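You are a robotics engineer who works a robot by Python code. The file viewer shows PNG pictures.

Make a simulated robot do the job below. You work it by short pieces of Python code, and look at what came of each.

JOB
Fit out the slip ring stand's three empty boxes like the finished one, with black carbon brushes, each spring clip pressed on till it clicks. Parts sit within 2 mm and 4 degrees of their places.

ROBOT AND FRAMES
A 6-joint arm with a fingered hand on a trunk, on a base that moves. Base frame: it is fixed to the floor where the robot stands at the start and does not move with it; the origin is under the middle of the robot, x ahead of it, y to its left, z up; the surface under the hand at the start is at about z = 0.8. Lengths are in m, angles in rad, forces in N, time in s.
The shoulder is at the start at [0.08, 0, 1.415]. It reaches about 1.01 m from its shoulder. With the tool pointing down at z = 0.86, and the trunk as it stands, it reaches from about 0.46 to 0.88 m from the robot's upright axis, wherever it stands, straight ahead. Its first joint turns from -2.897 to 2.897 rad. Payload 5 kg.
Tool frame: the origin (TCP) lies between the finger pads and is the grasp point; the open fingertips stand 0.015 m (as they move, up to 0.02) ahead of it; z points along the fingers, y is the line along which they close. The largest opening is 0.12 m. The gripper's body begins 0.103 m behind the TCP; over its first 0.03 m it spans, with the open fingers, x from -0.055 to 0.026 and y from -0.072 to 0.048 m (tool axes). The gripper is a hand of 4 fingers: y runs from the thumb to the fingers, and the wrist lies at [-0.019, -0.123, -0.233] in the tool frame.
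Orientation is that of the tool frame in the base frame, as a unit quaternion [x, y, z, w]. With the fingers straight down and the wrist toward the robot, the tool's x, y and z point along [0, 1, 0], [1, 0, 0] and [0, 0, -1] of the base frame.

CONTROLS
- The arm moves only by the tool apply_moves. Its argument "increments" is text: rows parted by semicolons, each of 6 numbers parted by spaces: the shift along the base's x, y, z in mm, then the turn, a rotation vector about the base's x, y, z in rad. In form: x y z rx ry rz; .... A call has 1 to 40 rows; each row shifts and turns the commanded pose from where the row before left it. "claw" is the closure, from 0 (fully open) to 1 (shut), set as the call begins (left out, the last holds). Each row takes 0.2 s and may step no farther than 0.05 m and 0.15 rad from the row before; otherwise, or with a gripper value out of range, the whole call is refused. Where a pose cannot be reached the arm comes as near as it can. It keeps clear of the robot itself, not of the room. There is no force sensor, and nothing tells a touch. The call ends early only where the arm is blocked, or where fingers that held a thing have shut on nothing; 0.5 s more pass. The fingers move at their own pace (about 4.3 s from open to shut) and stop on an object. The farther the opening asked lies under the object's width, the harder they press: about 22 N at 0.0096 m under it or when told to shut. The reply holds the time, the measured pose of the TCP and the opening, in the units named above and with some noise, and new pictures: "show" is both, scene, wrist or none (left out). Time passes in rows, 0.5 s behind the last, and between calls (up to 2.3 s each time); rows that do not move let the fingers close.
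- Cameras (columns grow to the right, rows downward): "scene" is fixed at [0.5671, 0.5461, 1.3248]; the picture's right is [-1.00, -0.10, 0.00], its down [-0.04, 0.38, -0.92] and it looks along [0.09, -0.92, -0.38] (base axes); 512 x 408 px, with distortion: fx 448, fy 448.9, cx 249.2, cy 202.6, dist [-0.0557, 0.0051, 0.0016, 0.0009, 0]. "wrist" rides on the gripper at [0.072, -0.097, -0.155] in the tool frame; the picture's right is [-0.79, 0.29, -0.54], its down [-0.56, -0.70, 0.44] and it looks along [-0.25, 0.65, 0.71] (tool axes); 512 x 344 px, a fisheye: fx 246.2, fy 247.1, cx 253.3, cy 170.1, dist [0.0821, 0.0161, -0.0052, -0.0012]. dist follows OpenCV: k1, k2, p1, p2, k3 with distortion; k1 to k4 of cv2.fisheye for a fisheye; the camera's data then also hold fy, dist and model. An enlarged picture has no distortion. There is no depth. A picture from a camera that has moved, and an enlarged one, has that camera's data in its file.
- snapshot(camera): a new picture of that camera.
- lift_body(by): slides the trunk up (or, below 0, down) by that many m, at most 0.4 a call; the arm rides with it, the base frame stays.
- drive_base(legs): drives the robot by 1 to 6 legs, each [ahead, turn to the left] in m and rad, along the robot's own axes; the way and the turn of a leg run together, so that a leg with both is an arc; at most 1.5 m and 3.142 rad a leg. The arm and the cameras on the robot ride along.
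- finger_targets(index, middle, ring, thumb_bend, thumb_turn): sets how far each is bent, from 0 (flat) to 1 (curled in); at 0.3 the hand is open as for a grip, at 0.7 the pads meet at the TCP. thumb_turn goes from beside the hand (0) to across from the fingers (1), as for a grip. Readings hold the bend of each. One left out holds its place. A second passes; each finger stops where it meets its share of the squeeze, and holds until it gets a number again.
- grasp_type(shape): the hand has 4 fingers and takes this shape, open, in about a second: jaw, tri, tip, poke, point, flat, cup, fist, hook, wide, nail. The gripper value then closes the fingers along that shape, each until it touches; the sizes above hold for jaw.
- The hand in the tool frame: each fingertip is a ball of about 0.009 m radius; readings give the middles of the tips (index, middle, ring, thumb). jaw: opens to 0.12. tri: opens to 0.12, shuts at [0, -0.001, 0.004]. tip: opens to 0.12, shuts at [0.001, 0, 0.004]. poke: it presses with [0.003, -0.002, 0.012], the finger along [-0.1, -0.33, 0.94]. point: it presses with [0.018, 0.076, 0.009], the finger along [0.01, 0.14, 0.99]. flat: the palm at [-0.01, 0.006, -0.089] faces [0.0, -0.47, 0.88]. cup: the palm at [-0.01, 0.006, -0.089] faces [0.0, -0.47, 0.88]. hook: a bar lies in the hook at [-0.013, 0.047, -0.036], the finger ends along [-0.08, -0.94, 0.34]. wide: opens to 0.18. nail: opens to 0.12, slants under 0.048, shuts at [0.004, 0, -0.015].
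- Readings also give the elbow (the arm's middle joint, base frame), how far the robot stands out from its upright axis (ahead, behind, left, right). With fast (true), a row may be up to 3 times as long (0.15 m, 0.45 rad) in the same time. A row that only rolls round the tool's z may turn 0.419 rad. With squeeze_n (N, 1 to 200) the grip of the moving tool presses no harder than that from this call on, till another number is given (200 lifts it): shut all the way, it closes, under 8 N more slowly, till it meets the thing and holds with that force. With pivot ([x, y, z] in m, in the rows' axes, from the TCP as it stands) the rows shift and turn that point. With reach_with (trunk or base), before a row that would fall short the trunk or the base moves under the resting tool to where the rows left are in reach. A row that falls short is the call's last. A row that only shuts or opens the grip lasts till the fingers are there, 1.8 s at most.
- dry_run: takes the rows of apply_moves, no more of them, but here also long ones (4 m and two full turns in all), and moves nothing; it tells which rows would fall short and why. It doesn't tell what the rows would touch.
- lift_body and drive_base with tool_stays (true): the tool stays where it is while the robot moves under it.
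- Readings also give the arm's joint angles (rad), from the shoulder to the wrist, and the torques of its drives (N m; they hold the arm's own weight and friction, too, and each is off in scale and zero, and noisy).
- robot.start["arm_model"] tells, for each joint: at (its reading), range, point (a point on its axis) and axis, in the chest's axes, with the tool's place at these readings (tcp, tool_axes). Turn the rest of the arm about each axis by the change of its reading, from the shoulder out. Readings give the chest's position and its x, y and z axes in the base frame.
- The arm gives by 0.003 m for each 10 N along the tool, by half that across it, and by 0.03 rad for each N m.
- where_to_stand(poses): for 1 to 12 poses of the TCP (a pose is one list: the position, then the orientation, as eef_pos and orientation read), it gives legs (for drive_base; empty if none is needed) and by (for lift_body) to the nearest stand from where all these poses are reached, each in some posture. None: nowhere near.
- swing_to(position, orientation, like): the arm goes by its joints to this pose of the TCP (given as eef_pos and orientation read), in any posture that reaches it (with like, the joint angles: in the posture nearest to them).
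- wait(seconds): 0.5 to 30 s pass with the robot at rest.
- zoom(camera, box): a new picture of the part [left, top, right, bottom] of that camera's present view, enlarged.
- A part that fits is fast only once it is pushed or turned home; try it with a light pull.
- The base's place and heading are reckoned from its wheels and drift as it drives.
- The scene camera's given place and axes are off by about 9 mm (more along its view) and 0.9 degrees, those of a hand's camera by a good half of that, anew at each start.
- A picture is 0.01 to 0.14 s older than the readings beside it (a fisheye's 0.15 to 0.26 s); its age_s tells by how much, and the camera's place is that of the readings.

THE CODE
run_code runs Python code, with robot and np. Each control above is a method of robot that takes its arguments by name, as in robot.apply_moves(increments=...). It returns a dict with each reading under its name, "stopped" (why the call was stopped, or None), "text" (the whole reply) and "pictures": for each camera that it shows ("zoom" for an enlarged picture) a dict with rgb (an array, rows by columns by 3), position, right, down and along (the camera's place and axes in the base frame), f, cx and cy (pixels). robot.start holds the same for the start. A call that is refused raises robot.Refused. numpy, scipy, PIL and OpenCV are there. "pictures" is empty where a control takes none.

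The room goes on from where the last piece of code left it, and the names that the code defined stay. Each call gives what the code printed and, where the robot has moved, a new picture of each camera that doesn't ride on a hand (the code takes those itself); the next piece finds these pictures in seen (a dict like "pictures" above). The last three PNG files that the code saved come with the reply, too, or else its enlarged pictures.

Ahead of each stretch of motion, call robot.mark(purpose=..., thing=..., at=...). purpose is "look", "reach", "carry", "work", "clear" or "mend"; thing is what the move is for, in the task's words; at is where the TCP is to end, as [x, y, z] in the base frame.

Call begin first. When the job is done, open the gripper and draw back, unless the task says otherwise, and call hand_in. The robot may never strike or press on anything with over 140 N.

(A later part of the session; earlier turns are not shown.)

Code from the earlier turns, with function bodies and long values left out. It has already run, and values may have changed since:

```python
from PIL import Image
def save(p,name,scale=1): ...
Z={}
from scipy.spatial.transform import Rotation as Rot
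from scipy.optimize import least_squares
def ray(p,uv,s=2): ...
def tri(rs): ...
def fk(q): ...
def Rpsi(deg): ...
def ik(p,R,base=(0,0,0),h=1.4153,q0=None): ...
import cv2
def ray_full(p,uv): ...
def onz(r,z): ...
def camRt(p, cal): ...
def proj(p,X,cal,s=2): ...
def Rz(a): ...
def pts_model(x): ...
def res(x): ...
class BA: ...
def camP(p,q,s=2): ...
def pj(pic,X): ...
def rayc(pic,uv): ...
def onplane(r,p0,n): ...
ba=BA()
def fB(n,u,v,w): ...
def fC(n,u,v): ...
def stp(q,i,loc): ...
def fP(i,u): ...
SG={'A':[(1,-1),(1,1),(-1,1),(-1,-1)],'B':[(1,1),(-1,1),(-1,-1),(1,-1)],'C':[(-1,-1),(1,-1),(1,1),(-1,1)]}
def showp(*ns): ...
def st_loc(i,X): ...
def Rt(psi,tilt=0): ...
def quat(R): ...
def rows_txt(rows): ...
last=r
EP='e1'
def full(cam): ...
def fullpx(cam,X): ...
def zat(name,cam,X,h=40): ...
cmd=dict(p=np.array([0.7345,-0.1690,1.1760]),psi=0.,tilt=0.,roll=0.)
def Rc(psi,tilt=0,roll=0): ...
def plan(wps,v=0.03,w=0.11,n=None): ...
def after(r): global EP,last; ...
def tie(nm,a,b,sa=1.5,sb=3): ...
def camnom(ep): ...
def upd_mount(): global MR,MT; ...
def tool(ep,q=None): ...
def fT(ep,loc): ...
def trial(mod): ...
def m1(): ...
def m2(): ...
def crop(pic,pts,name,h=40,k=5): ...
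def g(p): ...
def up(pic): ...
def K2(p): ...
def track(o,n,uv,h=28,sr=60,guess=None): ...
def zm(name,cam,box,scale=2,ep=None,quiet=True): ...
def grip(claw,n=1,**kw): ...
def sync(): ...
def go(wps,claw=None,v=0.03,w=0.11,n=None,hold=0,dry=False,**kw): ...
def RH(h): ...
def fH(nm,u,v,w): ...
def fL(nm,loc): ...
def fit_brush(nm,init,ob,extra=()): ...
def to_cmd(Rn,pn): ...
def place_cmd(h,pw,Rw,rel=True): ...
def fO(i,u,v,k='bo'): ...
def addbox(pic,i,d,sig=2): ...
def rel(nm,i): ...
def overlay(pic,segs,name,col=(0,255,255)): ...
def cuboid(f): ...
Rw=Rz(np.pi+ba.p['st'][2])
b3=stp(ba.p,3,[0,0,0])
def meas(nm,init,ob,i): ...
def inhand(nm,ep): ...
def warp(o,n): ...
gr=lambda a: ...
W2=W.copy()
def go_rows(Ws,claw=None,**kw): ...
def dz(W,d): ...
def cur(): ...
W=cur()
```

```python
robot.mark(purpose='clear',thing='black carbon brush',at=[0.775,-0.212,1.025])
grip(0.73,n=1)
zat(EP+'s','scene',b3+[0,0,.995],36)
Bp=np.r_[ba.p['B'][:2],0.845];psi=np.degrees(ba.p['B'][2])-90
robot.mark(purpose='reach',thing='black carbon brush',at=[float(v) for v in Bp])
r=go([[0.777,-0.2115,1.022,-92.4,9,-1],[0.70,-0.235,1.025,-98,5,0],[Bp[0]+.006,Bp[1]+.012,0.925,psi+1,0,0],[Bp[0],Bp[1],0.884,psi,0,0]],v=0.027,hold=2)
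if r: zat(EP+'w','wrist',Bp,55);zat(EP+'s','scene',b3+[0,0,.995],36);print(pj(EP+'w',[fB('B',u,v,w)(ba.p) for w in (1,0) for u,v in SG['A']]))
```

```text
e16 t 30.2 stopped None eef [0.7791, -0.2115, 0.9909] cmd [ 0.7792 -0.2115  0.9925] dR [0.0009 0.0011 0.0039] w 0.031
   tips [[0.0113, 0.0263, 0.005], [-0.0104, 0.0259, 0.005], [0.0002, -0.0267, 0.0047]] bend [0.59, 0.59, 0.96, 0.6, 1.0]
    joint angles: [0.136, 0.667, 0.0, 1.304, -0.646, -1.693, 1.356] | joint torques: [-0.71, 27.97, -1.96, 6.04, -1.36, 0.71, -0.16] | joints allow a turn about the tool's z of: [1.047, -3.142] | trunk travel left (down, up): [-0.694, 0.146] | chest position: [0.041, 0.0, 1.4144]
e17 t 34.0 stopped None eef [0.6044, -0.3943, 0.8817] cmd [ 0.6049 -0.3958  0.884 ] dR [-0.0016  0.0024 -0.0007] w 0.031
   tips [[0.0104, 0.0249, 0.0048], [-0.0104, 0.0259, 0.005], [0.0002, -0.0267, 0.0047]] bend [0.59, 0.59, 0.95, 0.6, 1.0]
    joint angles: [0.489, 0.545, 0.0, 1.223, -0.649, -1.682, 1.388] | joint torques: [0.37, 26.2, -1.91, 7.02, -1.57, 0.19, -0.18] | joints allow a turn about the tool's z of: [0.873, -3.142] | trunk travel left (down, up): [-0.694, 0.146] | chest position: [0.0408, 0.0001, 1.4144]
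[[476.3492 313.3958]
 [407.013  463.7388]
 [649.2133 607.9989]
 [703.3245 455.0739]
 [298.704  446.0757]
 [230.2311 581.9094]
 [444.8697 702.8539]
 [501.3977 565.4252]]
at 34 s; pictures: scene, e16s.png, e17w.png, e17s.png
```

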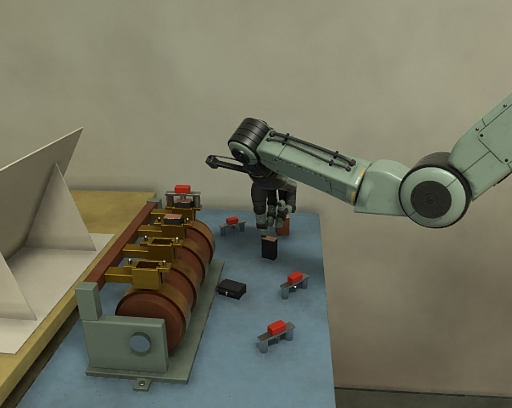

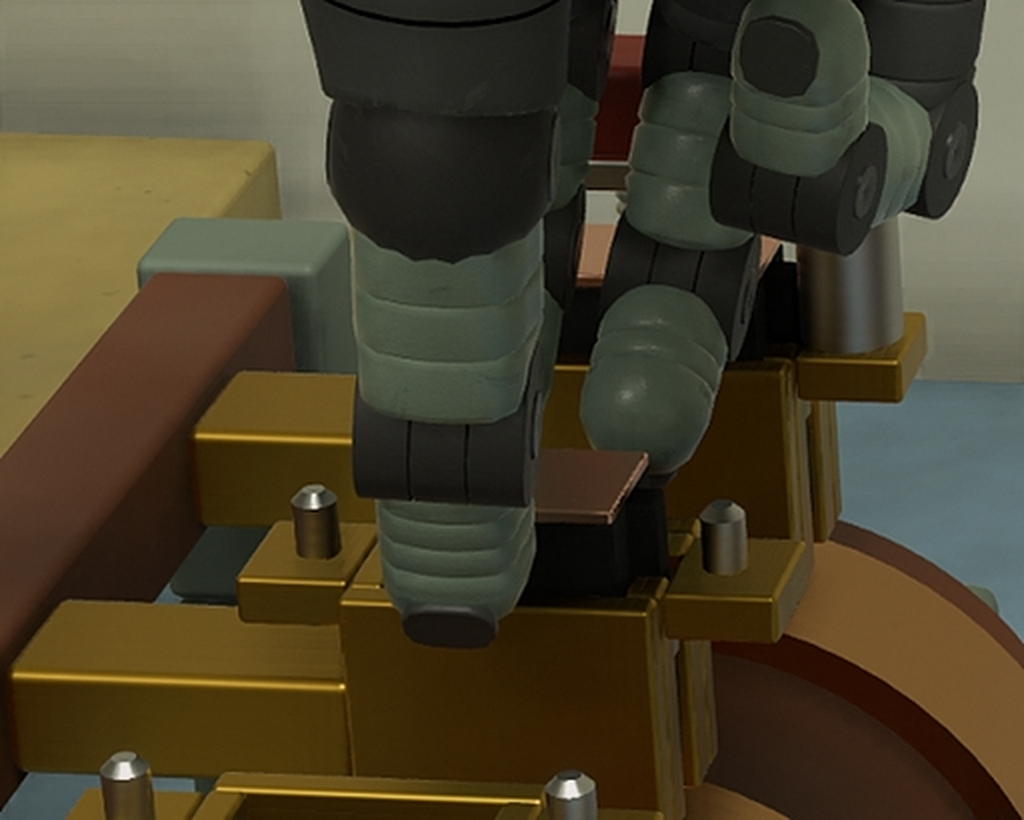

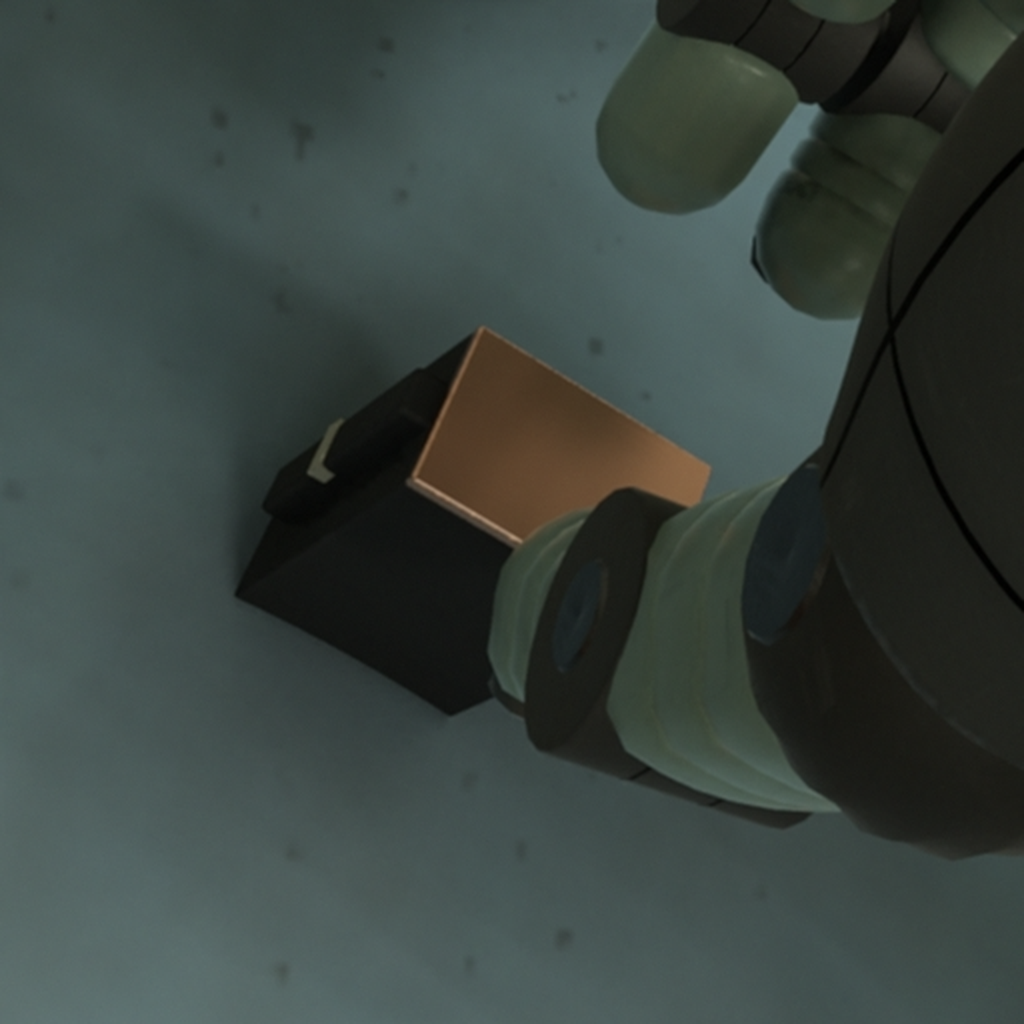

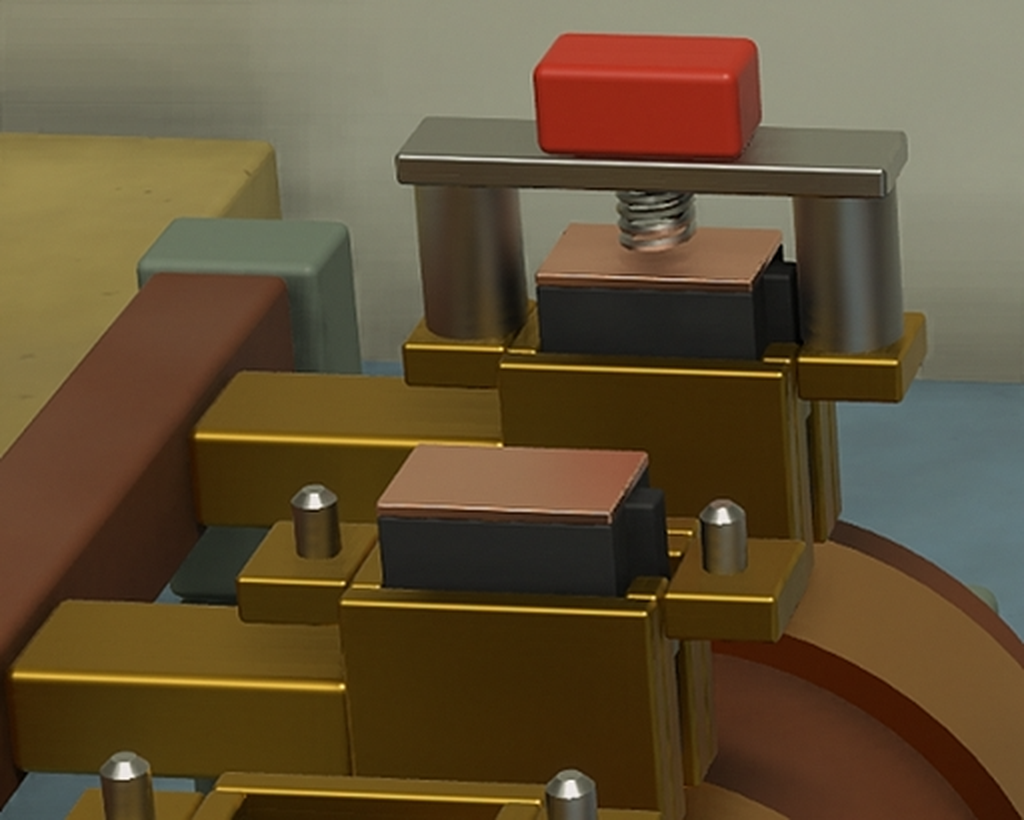

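```python
for s_,uv in [((1,-1,1),(482,325)),((1,1,1),(412,477)),((-1,-1,1),(711,467)),((1,1,0),(234,595)),((-1,1,0),(450,716))]: ba.add('e17w',uv,fB('B',*s_),1.5,'B')
ft=last['fingertips']
for i,uv in [(0,(677,133)),(1,(837,240))]: ba.add('e17w',uv,fT('e17',ft[i]),7,'tip')
ba.solve(show=2.5);showp('w','e17','B','st');R,t=tool(EP,ba.p);print(R,t)
G=np.r_[ba.p['B'][:2],ba.p['zt'][0]+ba.p['bd'][2]-0.011]
d=G-(t+R@[0,-0.001,0.0045]);dpsi=np.degrees(ba.p['B'][2])-90-np.degrees(np.arctan2(R[1,1],R[0,1]));print(d,dpsi)
assert np.abs(d[:2]).max()<.003
r=go([np.r_[cmd['p']+d+[0,0,.018],cmd['psi']+dpsi,0],np.r_[cmd['p']+d,cmd['psi']+dpsi,0]],v=0.012)
grip(1.0,n=2,squeeze_n=12)
b1=stp(ba.p,1,[0,0,0])
robot.mark(purpose='carry',thing='black carbon brush',at=[float(b1[0]),float(b1[1]),0.99])
r=go([np.r_[cmd['p']+[0,0,.012],cmd['psi'],0]],n=3,hold=2)
R,t=tool(EP);zat(EP+'w','wrist',t+[0,0,-.014],50);zat(EP+'s','scene',t-[0,0,.01],32)
```

```text
rms 0.6311997460177218
  out w1 [183. 449.] p1n [-0.2    -4.2644]
  out w1 [773. 606.] p3f [ 3.1377 -2.2534]
w [ 0.0057  0.0027 -0.018  -0.0013  0.0061  0.0066] [0.0004 0.0004 0.0007 0.0015 0.0016 0.0017]
e17 [ 0.0001 -0.0004 -0.0002 -0.0012 -0.0004  0.0007] [0.0003 0.0004 0.0004 0.0014 0.0012 0.0015]
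B [ 0.6049 -0.395  -0.4124] [0.0004 0.0004 0.0043]
st [ 0.7838 -0.0519 -0.0199] [0.0005 0.0005 0.002 ]
[[ 0.9158 -0.4016 -0.003 ]
 [-0.4016 -0.9158 -0.0016]
 [-0.0021  0.0027 -1.    ]] [ 0.6053 -0.3968  0.8831]
[-0.0008  0.0009 -0.0374] 0.04544373621916975
e18 t 35.5 stopped None eef [0.6028, -0.3948, 0.8455] cmd [ 0.6041 -0.3949  0.8466] dR [-0.0016  0.0024 -0.0015] w 0.031
   tips [[0.0104, 0.0249, 0.0048], [-0.0104, 0.0259, 0.005], [0.0002, -0.0267, 0.0047]] bend [0.59, 0.59, 0.95, 0.6, 1.0]
    joint angles: [0.49, 0.538, 0.0, 1.127, -0.646, -1.599, 1.45] | joint torques: [-0.48, 25.42, -2.4, 6.61, -1.54, 0.26, -0.04] | joints allow a turn about the tool's z of: [0.698, -2.967] | trunk travel left (down, up): [-0.694, 0.146] | chest position: [0.041, -0.0001, 1.4144]
e19 t 37.2 stopped None eef [0.6032, -0.3958, 0.8446] cmd [ 0.6041 -0.3949  0.8466] dR [-0.0016  0.0024 -0.0015] w 0.0131
   tips [[0.0119, 0.0167, 0.0047], [-0.0111, 0.0153, 0.0047], [0.0002, -0.0163, 0.0045]] bend [0.65, 0.65, 0.99, 0.66, 1.0]
    joint angles: [0.489, 0.538, 0.0, 1.124, -0.646, -1.597, 1.452] | joint torques: [0.29, 25.57, -1.97, 6.12, -1.5, 0.17, -0.09] | joints allow a turn about the tool's z of: [0.698, -2.967] | trunk travel left (down, up): [-0.694, 0.146] | chest position: [0.0409, 0.0, 1.4144]
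e20 t 38.4 stopped None eef [0.6027, -0.3946, 0.856] cmd [ 0.6041 -0.3949  0.8586] dR [-0.0016  0.0024 -0.0015] w 0.013
   tips [[0.0119, 0.0167, 0.0047], [-0.0111, 0.0153, 0.0047], [0.0002, -0.0163, 0.0045]] bend [0.65, 0.65, 1.0, 0.66, 1.0]
    joint angles: [0.489, 0.536, 0.0, 1.164, -0.646, -1.628, 1.429] | joint torques: [-0.13, 25.05, -2.28, 6.51, -1.66, 0.23, -0.03] | joints allow a turn about the tool's z of: [0.698, -2.967] | trunk travel left (down, up): [-0.694, 0.146] | chest position: [0.041, -0.0001, 1.4144]
at 38 s; pictures: scene, e20w.png, e20s.png
```

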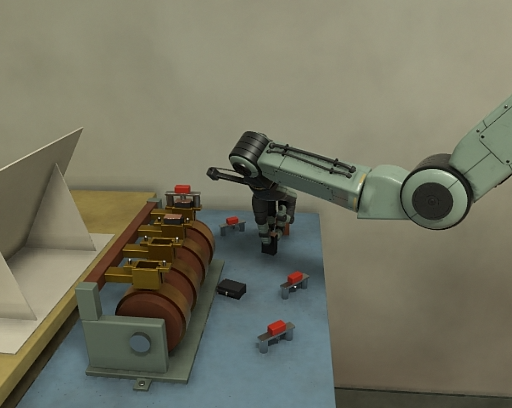

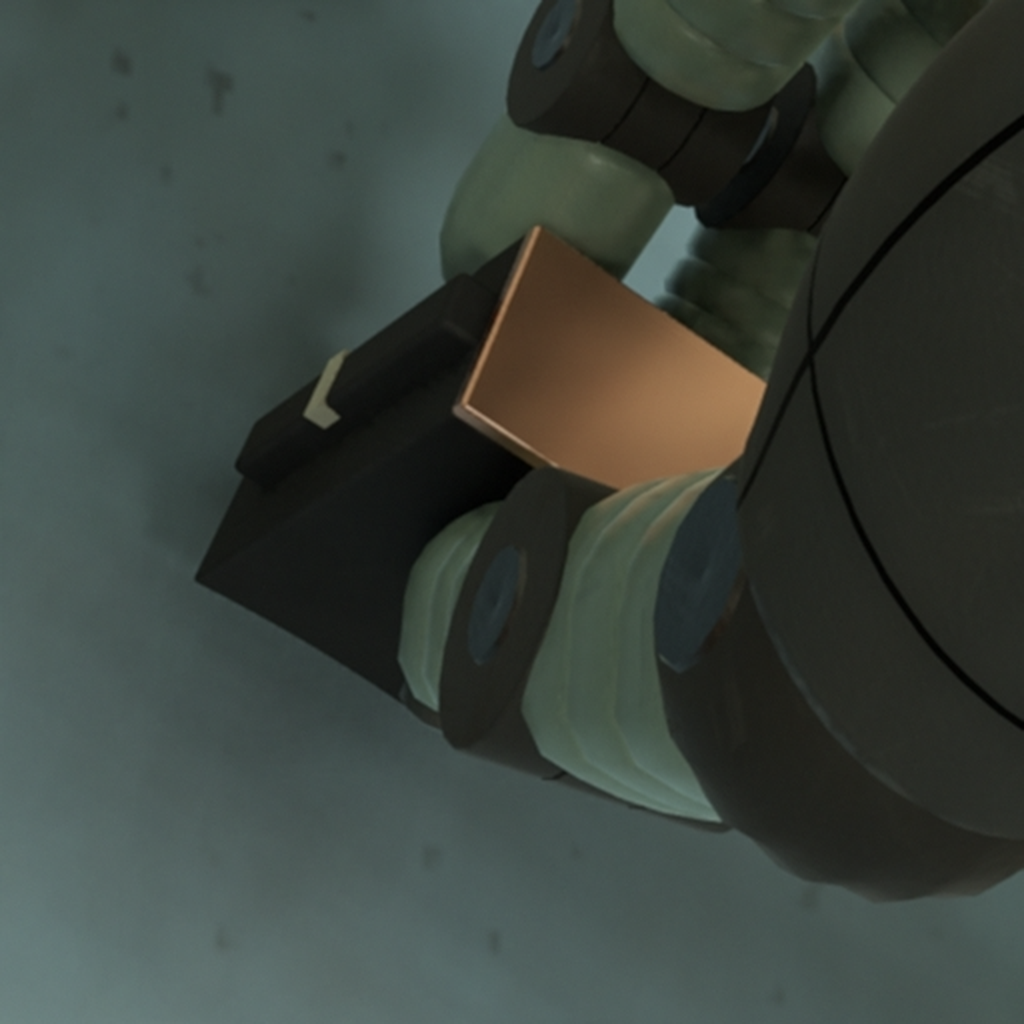

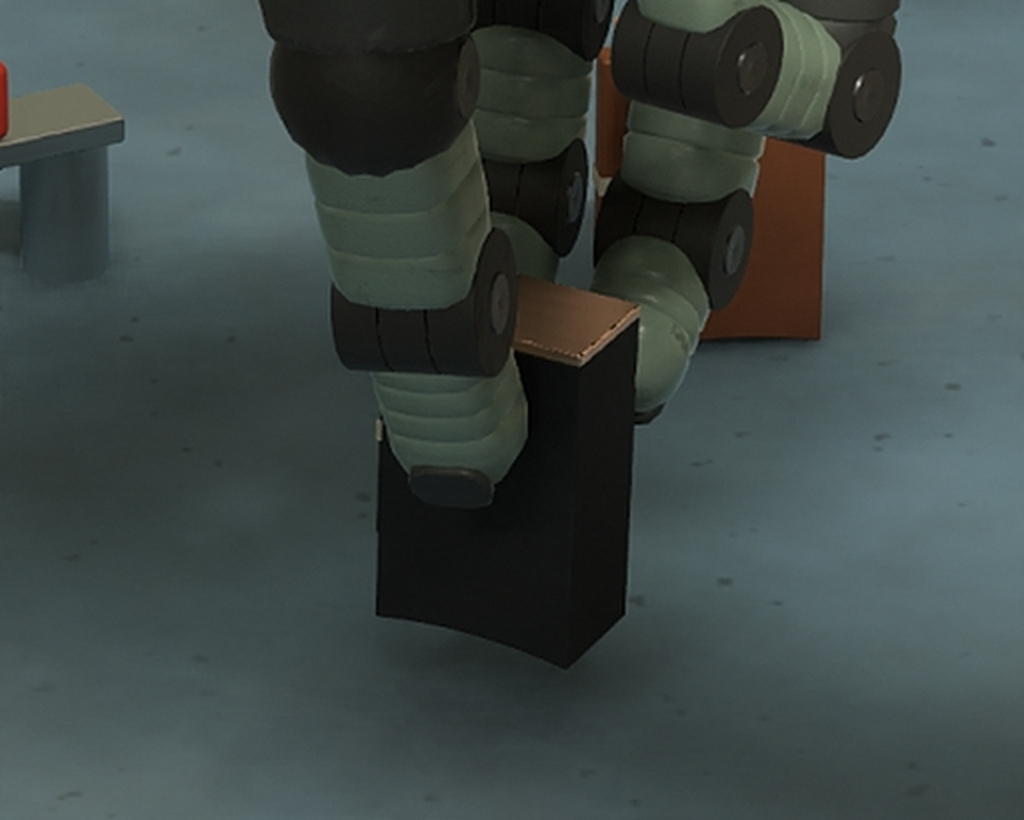

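```python
h=fit_brush('H20',[.604,-.395,.812,0,0,-.45],[('e20w',(1,-1,1),(537,225)),('e20w',(1,1,1),(460,403)),('e20w',(1,1,0),(194,579)),
 ('e20s',(-1,1,1),(581,356)),('e20s',(-1,-1,1),(640,307)),('e20s',(1,1,0),(376,615)),('e20s',(-1,1,0),(567,670)),('e20s',(-1,-1,0),(625,614))],extra=['e20'])
def to_cmd(Rn,pn,psi0=None):
    x=least_squares(lambda x:Rot.from_matrix(Rc(*x)@Rn.T).as_rotvec(),[cmd['psi'] if psi0 is None else psi0,cmd['tilt'],cmd['roll']]).x;return np.r_[pn,x]
def place_cmd(h,pw,Rw,rel=True,psi0=None):
    R,t=tool(EP,ba.p);D=Rw@RH(h).T;tn=pw+D@(t-h[:3])
    if rel: return to_cmd(D@Rc(cmd['psi'],cmd['tilt'],cmd['roll']),cmd['p']+tn-t,psi0)
    return to_cmd(D@R,tn,psi0)
Rw=Rz(np.pi+ba.p['st'][2])
W=place_cmd(h,stp(ba.p,1,[0,0,0.986]),Rw,rel=False,psi0=90);print(W)
r=go([np.r_[cmd['p']+[0,0.004,.035],cmd['psi']+6,0,0],[0.63,-0.29,0.985,-35,0,0],[0.70,-0.14,1.04,45,0,0],np.r_[W[:3]+[-.012,-.012,.012],W[3]-6,W[4:]],W],v=0.022,w=0.135,hold=2)
if r:
    zat(EP+'w','wrist',b1+[0,0,1.0],58);zat(EP+'s','scene',b1+[0,0,1.0],44)
```

```text
rms 0.396957742306011
H20 [ 0.6054 -0.3964  0.8131] [  1.2589  -1.0847 -24.4997] sd [0.1307 0.5988 0.3341] [0.2045 0.1664 0.3932] [array([ 0.0001, -0.    ,  0.0001, -0.0001, -0.0002,  0.0002])]
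[ 0.784  -0.052   1.03   89.6928 -1.2881 -1.2511]
e21 t 45.0 stopped None eef [0.7831, -0.0522, 1.0276] cmd [ 0.784 -0.052  1.03 ] dR [-0.0018 -0.0015  0.0016] w 0.013
   tips [[0.0119, 0.0167, 0.0047], [-0.0111, 0.0153, 0.0047], [0.0002, -0.0163, 0.0045]] bend [0.65, 0.65, 1.0, 0.66, 1.0]
    joint angles: [0.26, 0.979, 0.0, 0.819, 0.688, -1.887, -1.642] | joint torques: [-0.43, 31.88, -2.16, 6.66, 1.49, -0.15, -0.07] | joints allow a turn about the tool's z of: [3.316, -0.175] | trunk travel left (down, up): [-0.694, 0.146] | chest position: [0.0411, 0.0001, 1.4144]
at 45 s; pictures: scene, e21w.png, e21s.png
```

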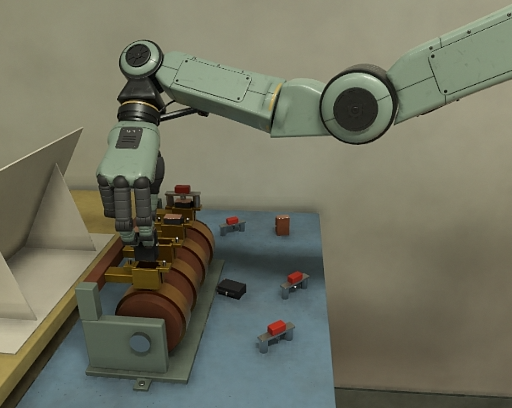

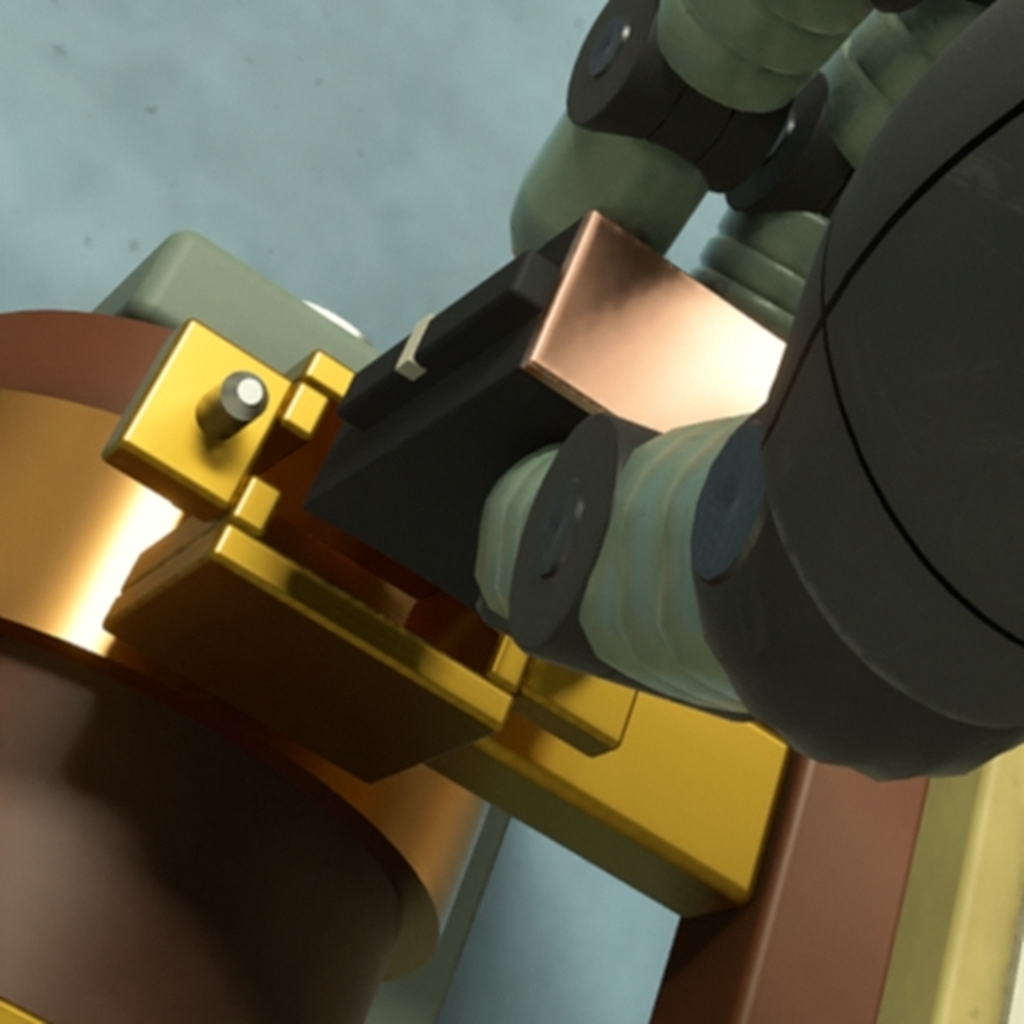

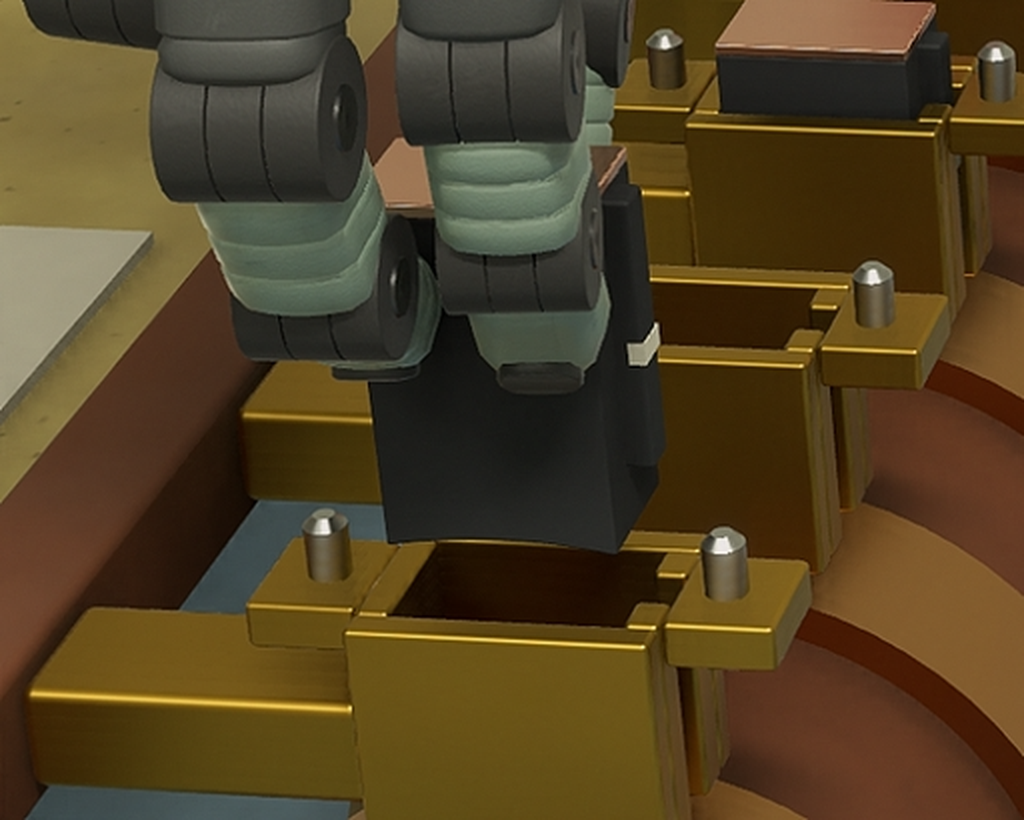

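```python
addbox('e21w',1,{('p',-1):(250,391),('bo',-1,-1):(216,554),('bo',1,-1):(499,729),('bb',-1,-1):(102,627),('bb',1,-1):(370,784),('ear',-1,-1):(122,439),('ear',1,-1):(618,745)})
addbox('e21s',1,{('p',1):(324,514),('p',-1):(723,533),('bo',1,1):(347,632),('bo',-1,1):(644,646),('ear',1,1):(248,606),('ear',-1,1):(771,631)})
meas('H21',np.r_[b1[:2],.985,0,0,3.13],[('e21w',(1,-1,1),(594,209)),('e21w',(1,1,1),(527,361)),('e21w',(1,1,0),(303,509)),
 ('e21s',(1,1,1),(626,148)),('e21s',(-1,1,1),(396,138)),('e21s',(-1,-1,0),(388,541)),('e21s',(1,-1,0),(617,553)),('e21s',(1,1,0),(659,483))],1)
ba.solve(show=2.5);showp('w','s','e21','st','pin');rel('H21',1);inhand('H20','e20');inhand('H21','e21')
Rw=Rz(np.pi+ba.p['st'][2])
W=place_cmd(ba.p['H21'],stp(ba.p,1,[0,0,0.9755]),Rw);print(W)
assert np.abs(W[:2]-cmd['p'][:2]).max()<.004
r=go([W],n=3,hold=2)
zat(EP+'w','wrist',b1+[0,0,.995],55);zat(EP+'s','scene',b1+[0,0,.995],42)
```

```text
rms 0.8398473805808326
H21 rel box 1 [ -0.5431   0.1943 984.4832] [0.0864 0.1735 0.0627]
[ 0.0015  0.0003 -0.0002  0.0008 -0.0005  0.0001]
rms 0.6384442521978769
  out w1 [183. 449.] p1n [-0.0334 -4.3185]
  out w1 [773. 606.] p3f [ 3.1363 -2.2571]
w [ 0.0061  0.0031 -0.0177  0.      0.0049  0.0058] [0.0003 0.0003 0.0007 0.0014 0.0015 0.0015]
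s [ 0.0011 -0.007  -0.0044 -0.0015  0.0041  0.0105] [0.0013 0.0007 0.0023 0.0006 0.0014 0.0011]
e21 [ 0.0007  0.0001 -0.0002  0.0002 -0.0003  0.0001] [0.0005 0.0004 0.0004 0.0013 0.0013 0.0014]
st [ 0.7832 -0.0522 -0.019 ] [0.0004 0.0004 0.0017]
pin [0.0561 0.0801 0.9823] [0.0001 0.0001 0.0004]
H21 rel box 1 [ -0.5823   0.155  984.3624] [0.0842 0.1299 0.0449]
H20 grip pt [ 0.0402 -0.1635  3.7927] rot [  -1.2128   -1.278  -179.2582]
H21 grip pt [-0.4422  0.1061  4.2718] rot [  -1.2782   -1.2628 -179.3019]
[ 0.7847 -0.0522  1.0211 89.645  -1.1593 -1.3369]
e22 t 46.0 stopped None eef [0.7835, -0.0529, 1.0195] cmd [ 0.7847 -0.0522  1.0211] dR [-0.0033 -0.0037  0.0004] w 0.013
   tips [[0.0119, 0.0167, 0.0047], [-0.0111, 0.0153, 0.0047], [0.0002, -0.0163, 0.0045]] bend [0.65, 0.65, 1.0, 0.66, 1.0]
    joint angles: [0.26, 0.977, 0.0, 0.794, 0.682, -1.866, -1.658] | joint torques: [-0.26, 31.59, -2.39, 5.95, 1.23, -0.12, -0.09] | joints allow a turn about the tool's z of: [3.316, -0.175] | trunk travel left (down, up): [-0.694, 0.146] | chest position: [0.041, 0.0, 1.4144]
at 46 s; pictures: scene, e22w.png, e22s.png
```

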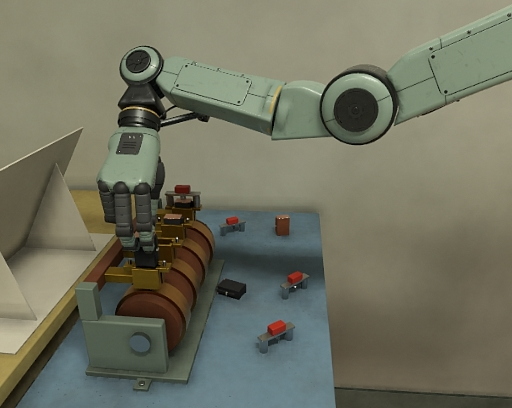

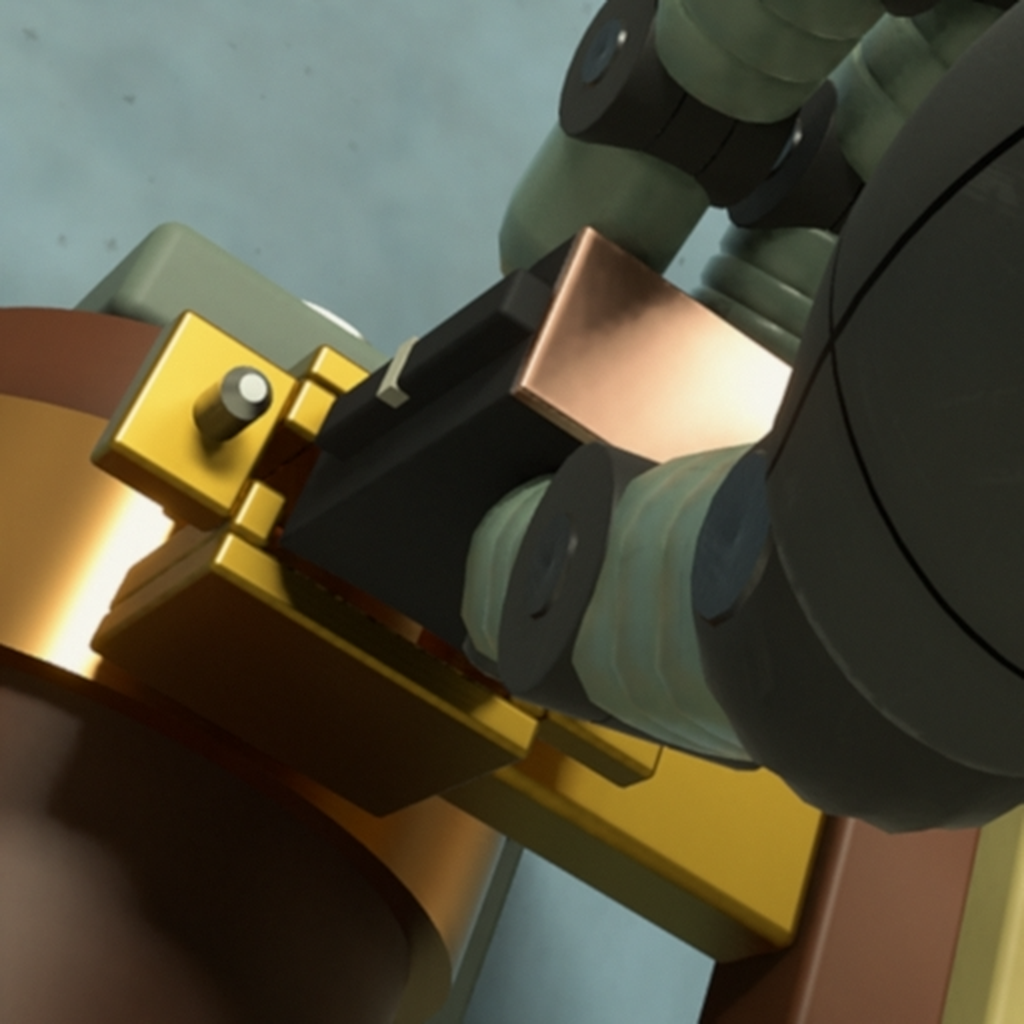

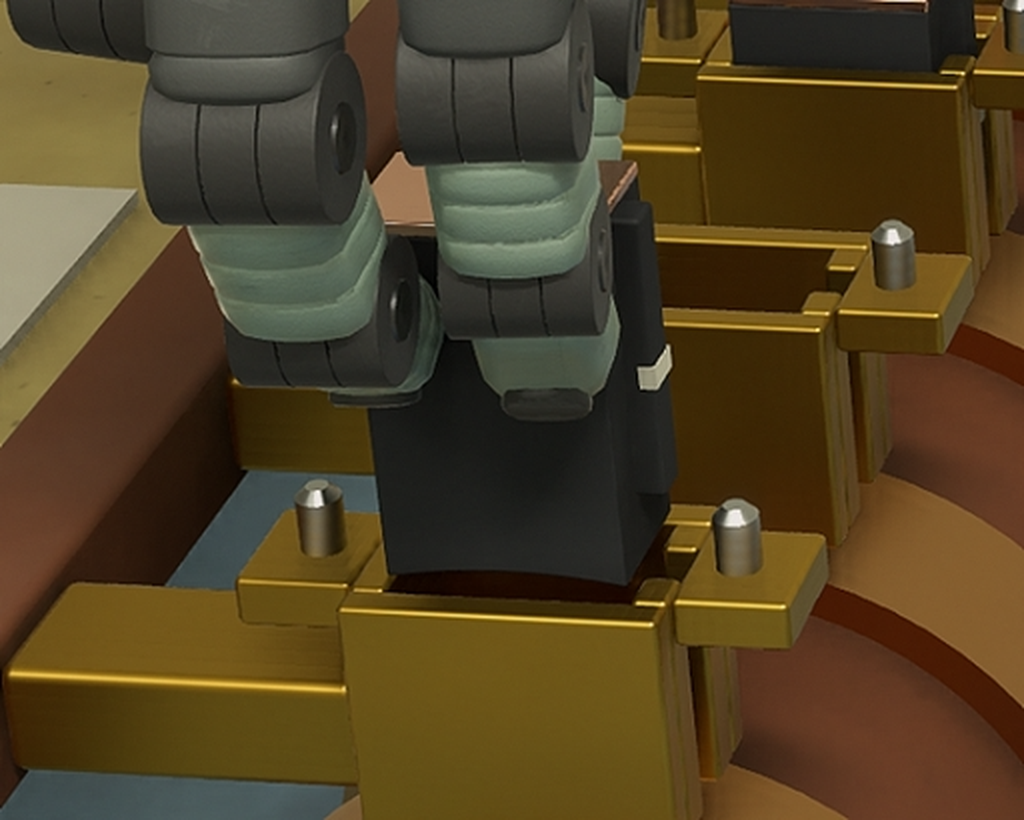

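```python
addbox('e22w',1,{('p',-1):(253,386),('bo',-1,-1):(216,566),('bo',1,-1):(524,757),('bb',-1,-1):(90,646),('bb',1,-1):(380,817),('ear',-1,-1):(112,441),('ear',1,-1):(652,775)})
addbox('e22s',1,{('p',1):(317,485),('p',-1):(736,505),('bo',1,1):(342,609),('bo',-1,1):(653,624),('ear',1,1):(238,581),('ear',-1,1):(786,608)})
meas('H22',np.r_[b1[:2],.976,0,0,3.13],[('e22w',(1,-1,1),(588,225)),('e22w',(1,1,1),(517,386)),('e22w',(1,1,0),(279,543)),
 ('e22s',(1,1,1),(636,161)),('e22s',(-1,1,1),(396,151)),('e22s',(-1,-1,0),(388,574)),('e22s',(1,-1,0),(627,585)),('e22s',(1,1,0),(670,512))],1)
W=place_cmd(ba.p['H22'],stp(ba.p,1,[0,0,0.975]),Rw);print(W,cur())
assert np.abs(W[:2]-cmd['p'][:2]).max()<.002
go_rows([W,dz(W,-.002),dz(W,-.004),dz(W,-.006),dz(W,-.006)])
zat(EP+'w','wrist',b1+[0,0,.99],55);zat(EP+'s','scene',b1+[0,0,.995],42)
```

```text
rms 0.7550025160946963
H22 rel box 1 [ -0.0478   0.0378 975.5256] [-0.249   0.0796  0.3048]
[ 0.0001  0.0007 -0.0001  0.0015  0.0014  0.0006]
[ 0.7848 -0.0521  1.0206 89.3383 -1.0778 -1.0885] [ 0.7847 -0.0522  1.0211 89.645  -1.1593 -1.3369]
e23 t 47.2 stopped None eef [0.7835, -0.0513, 1.012] cmd [ 0.7848 -0.0521  1.0146] dR [0.0031 0.0048 0.0078] w 0.0131
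   tips [[0.0118, 0.0156, 0.0056], [-0.0111, 0.0153, 0.0047], [-0.0008, -0.0172, 0.0039]] bend [0.65, 0.65, 1.0, 0.66, 1.0]
    joint angles: [0.258, 0.986, 0.0, 0.757, 0.675, -1.85, -1.672] | joint torques: [0.2, 33.36, -1.98, 5.94, 1.3, -0.14, -0.2] | joints allow a turn about the tool's z of: [3.316, -0.175] | trunk travel left (down, up): [-0.694, 0.146] | chest position: [0.0411, 0.0001, 1.4144]
at 47 s; pictures: scene, e23w.png, e23s.png
```

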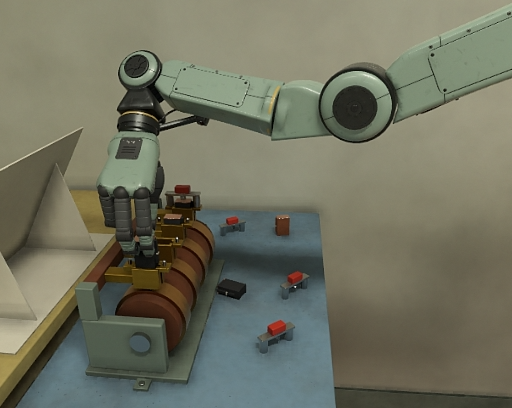

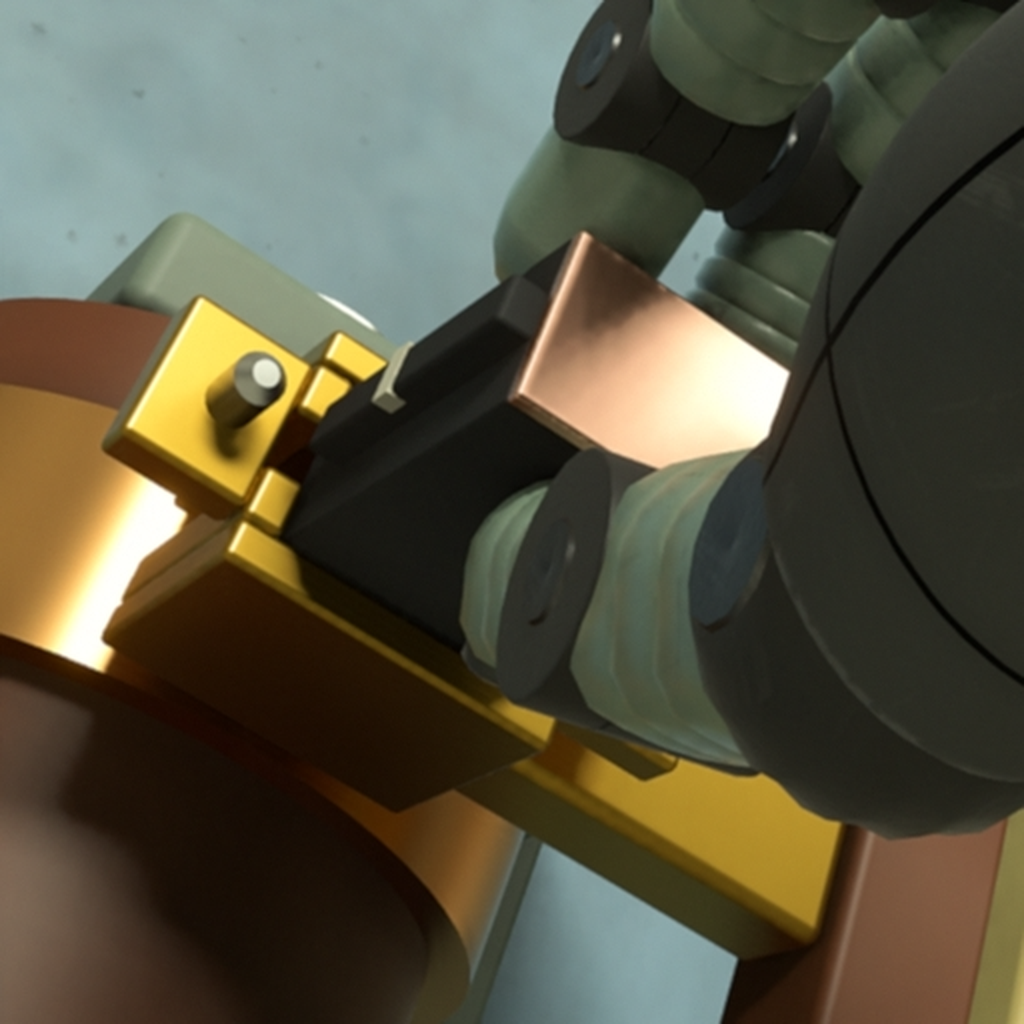

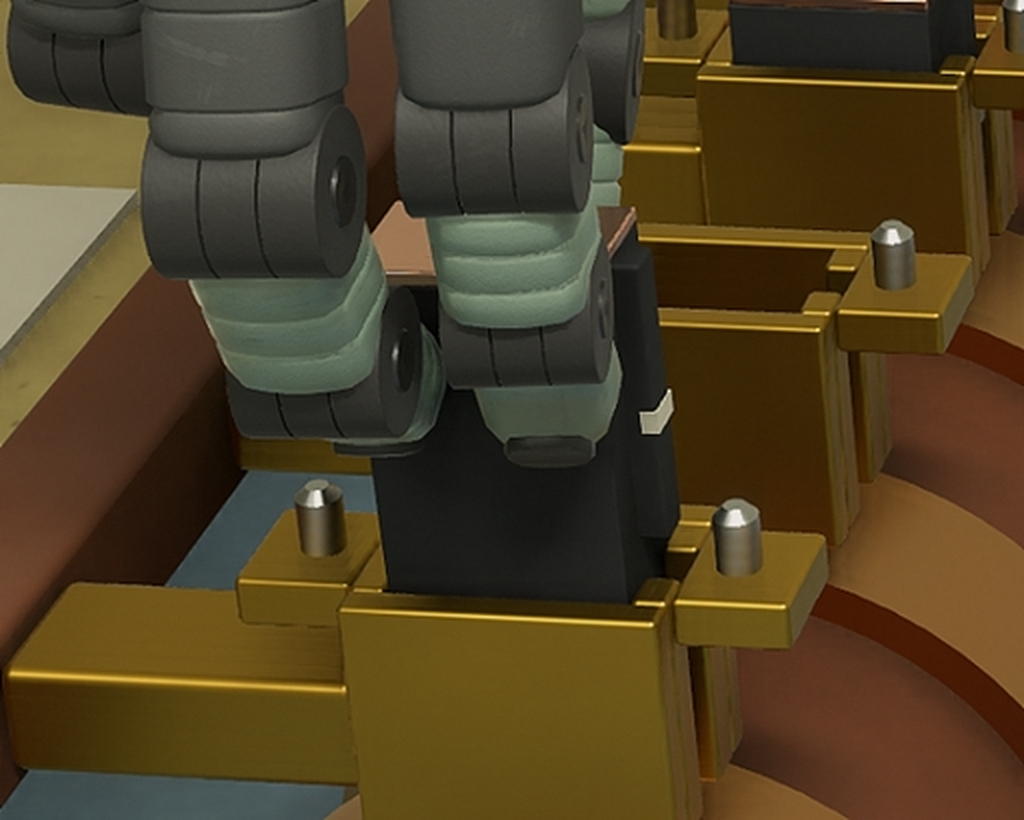

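```python
W=cur()
go_rows([dz(W,-d) for d in (.004,.009,.014,.019,.0235)])
robot.mark(purpose='clear',thing='black carbon brush',at=[0.78,-0.052,1.022])
grip(0.73,n=1)
zat(EP+'s','scene',b1+[0,0,.995],42);zat(EP+'w','wrist',b1+[0,0,.985],55)
h=fit_brush('AL',[.652,-.228,.81,np.pi/2,0,1.3],[('e7A',(1,1,1),(703,274)),('e7A',(-1,1,1),(872,435)),('e7A',(1,1,0),(448,553)),('e7A',(-1,1,0),(634,727)),('e7A',(1,-1,0),(400,587)),('e7A',(-1,-1,0),(579,755)),
('e7s',(1,1,1),(303,302)),('e7s',(-1,1,1),(413,195)),('e7s',(1,1,0),(619,394)),('e7s',(-1,1,0),(725,279)),('e7s',(1,-1,0),(622,513)),('e7s',(-1,-1,0),(727,397))])
print(RH(h), h[:3]+RH(h)@[0,0,.0255])
```

```text
e24 t 48.5 stopped None eef [0.7843, -0.0515, 0.9893] cmd [ 0.7848 -0.0521  0.9911] dR [0.0031 0.0068 0.0078] w 0.0131
   tips [[0.011, 0.0168, 0.0049], [-0.0111, 0.0153, 0.0047], [-0.0008, -0.0172, 0.0039]] bend [0.65, 0.65, 1.0, 0.66, 1.0]
    joint angles: [0.258, 0.984, 0.0, 0.696, 0.667, -1.801, -1.712] | joint torques: [-0.39, 33.15, -2.19, 5.88, 1.23, -0.28, -0.07] | joints allow a turn about the tool's z of: [3.84, -0.175] | trunk travel left (down, up): [-0.694, 0.146] | chest position: [0.0411, 0.0001, 1.4144]
e25 t 50.0 stopped None eef [0.7844, -0.0516, 0.9894] cmd [ 0.7848 -0.0521  0.9911] dR [0.0031 0.0048 0.0078] w 0.0342
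   tips [[0.0108, 0.0249, 0.0055], [-0.0114, 0.0249, 0.005], [-0.0009, -0.0271, 0.0022]] bend [0.59, 0.59, 0.96, 0.58, 1.0]
    joint angles: [0.258, 0.983, 0.0, 0.698, 0.665, -1.801, -1.712] | joint torques: [-0.13, 33.12, -2.58, 5.45, 1.3, -0.23, -0.06] | joints allow a turn about the tool's z of: [3.84, -0.175] | trunk travel left (down, up): [-0.694, 0.146] | chest position: [0.041, 0.0, 1.4144]
rms 1.6329800958580059
  out e7A [703. 274.] AL [ 3.4289 -2.7069]
  out e7A [872. 435.] AL [-0.8521 -4.0168]
  out e7A [448. 553.] AL [ 1.1843 -3.9255]
  out e7s [303. 302.] AL [3.2295 1.8233]
  out e7s [413. 195.] AL [4.7257 0.2925]
  out e7s [619. 394.] AL [3.6584 0.7994]
  out e7s [725. 279.] AL [2.921  2.2272]
  out e7s [622. 513.] AL [3.0819 0.5669]
AL [ 0.6517 -0.23    0.8109] [89.8898  0.2672 67.9405] sd [0.0986 0.1319 0.1785] [0.2908 0.3422 0.2639] []
[[ 0.3756 -0.      0.9268]
 [ 0.9268  0.005  -0.3756]
 [-0.0047  1.      0.0019]] [ 0.6753 -0.2396  0.8109]
at 50 s; pictures: scene, e25s.png, e25w.png
```

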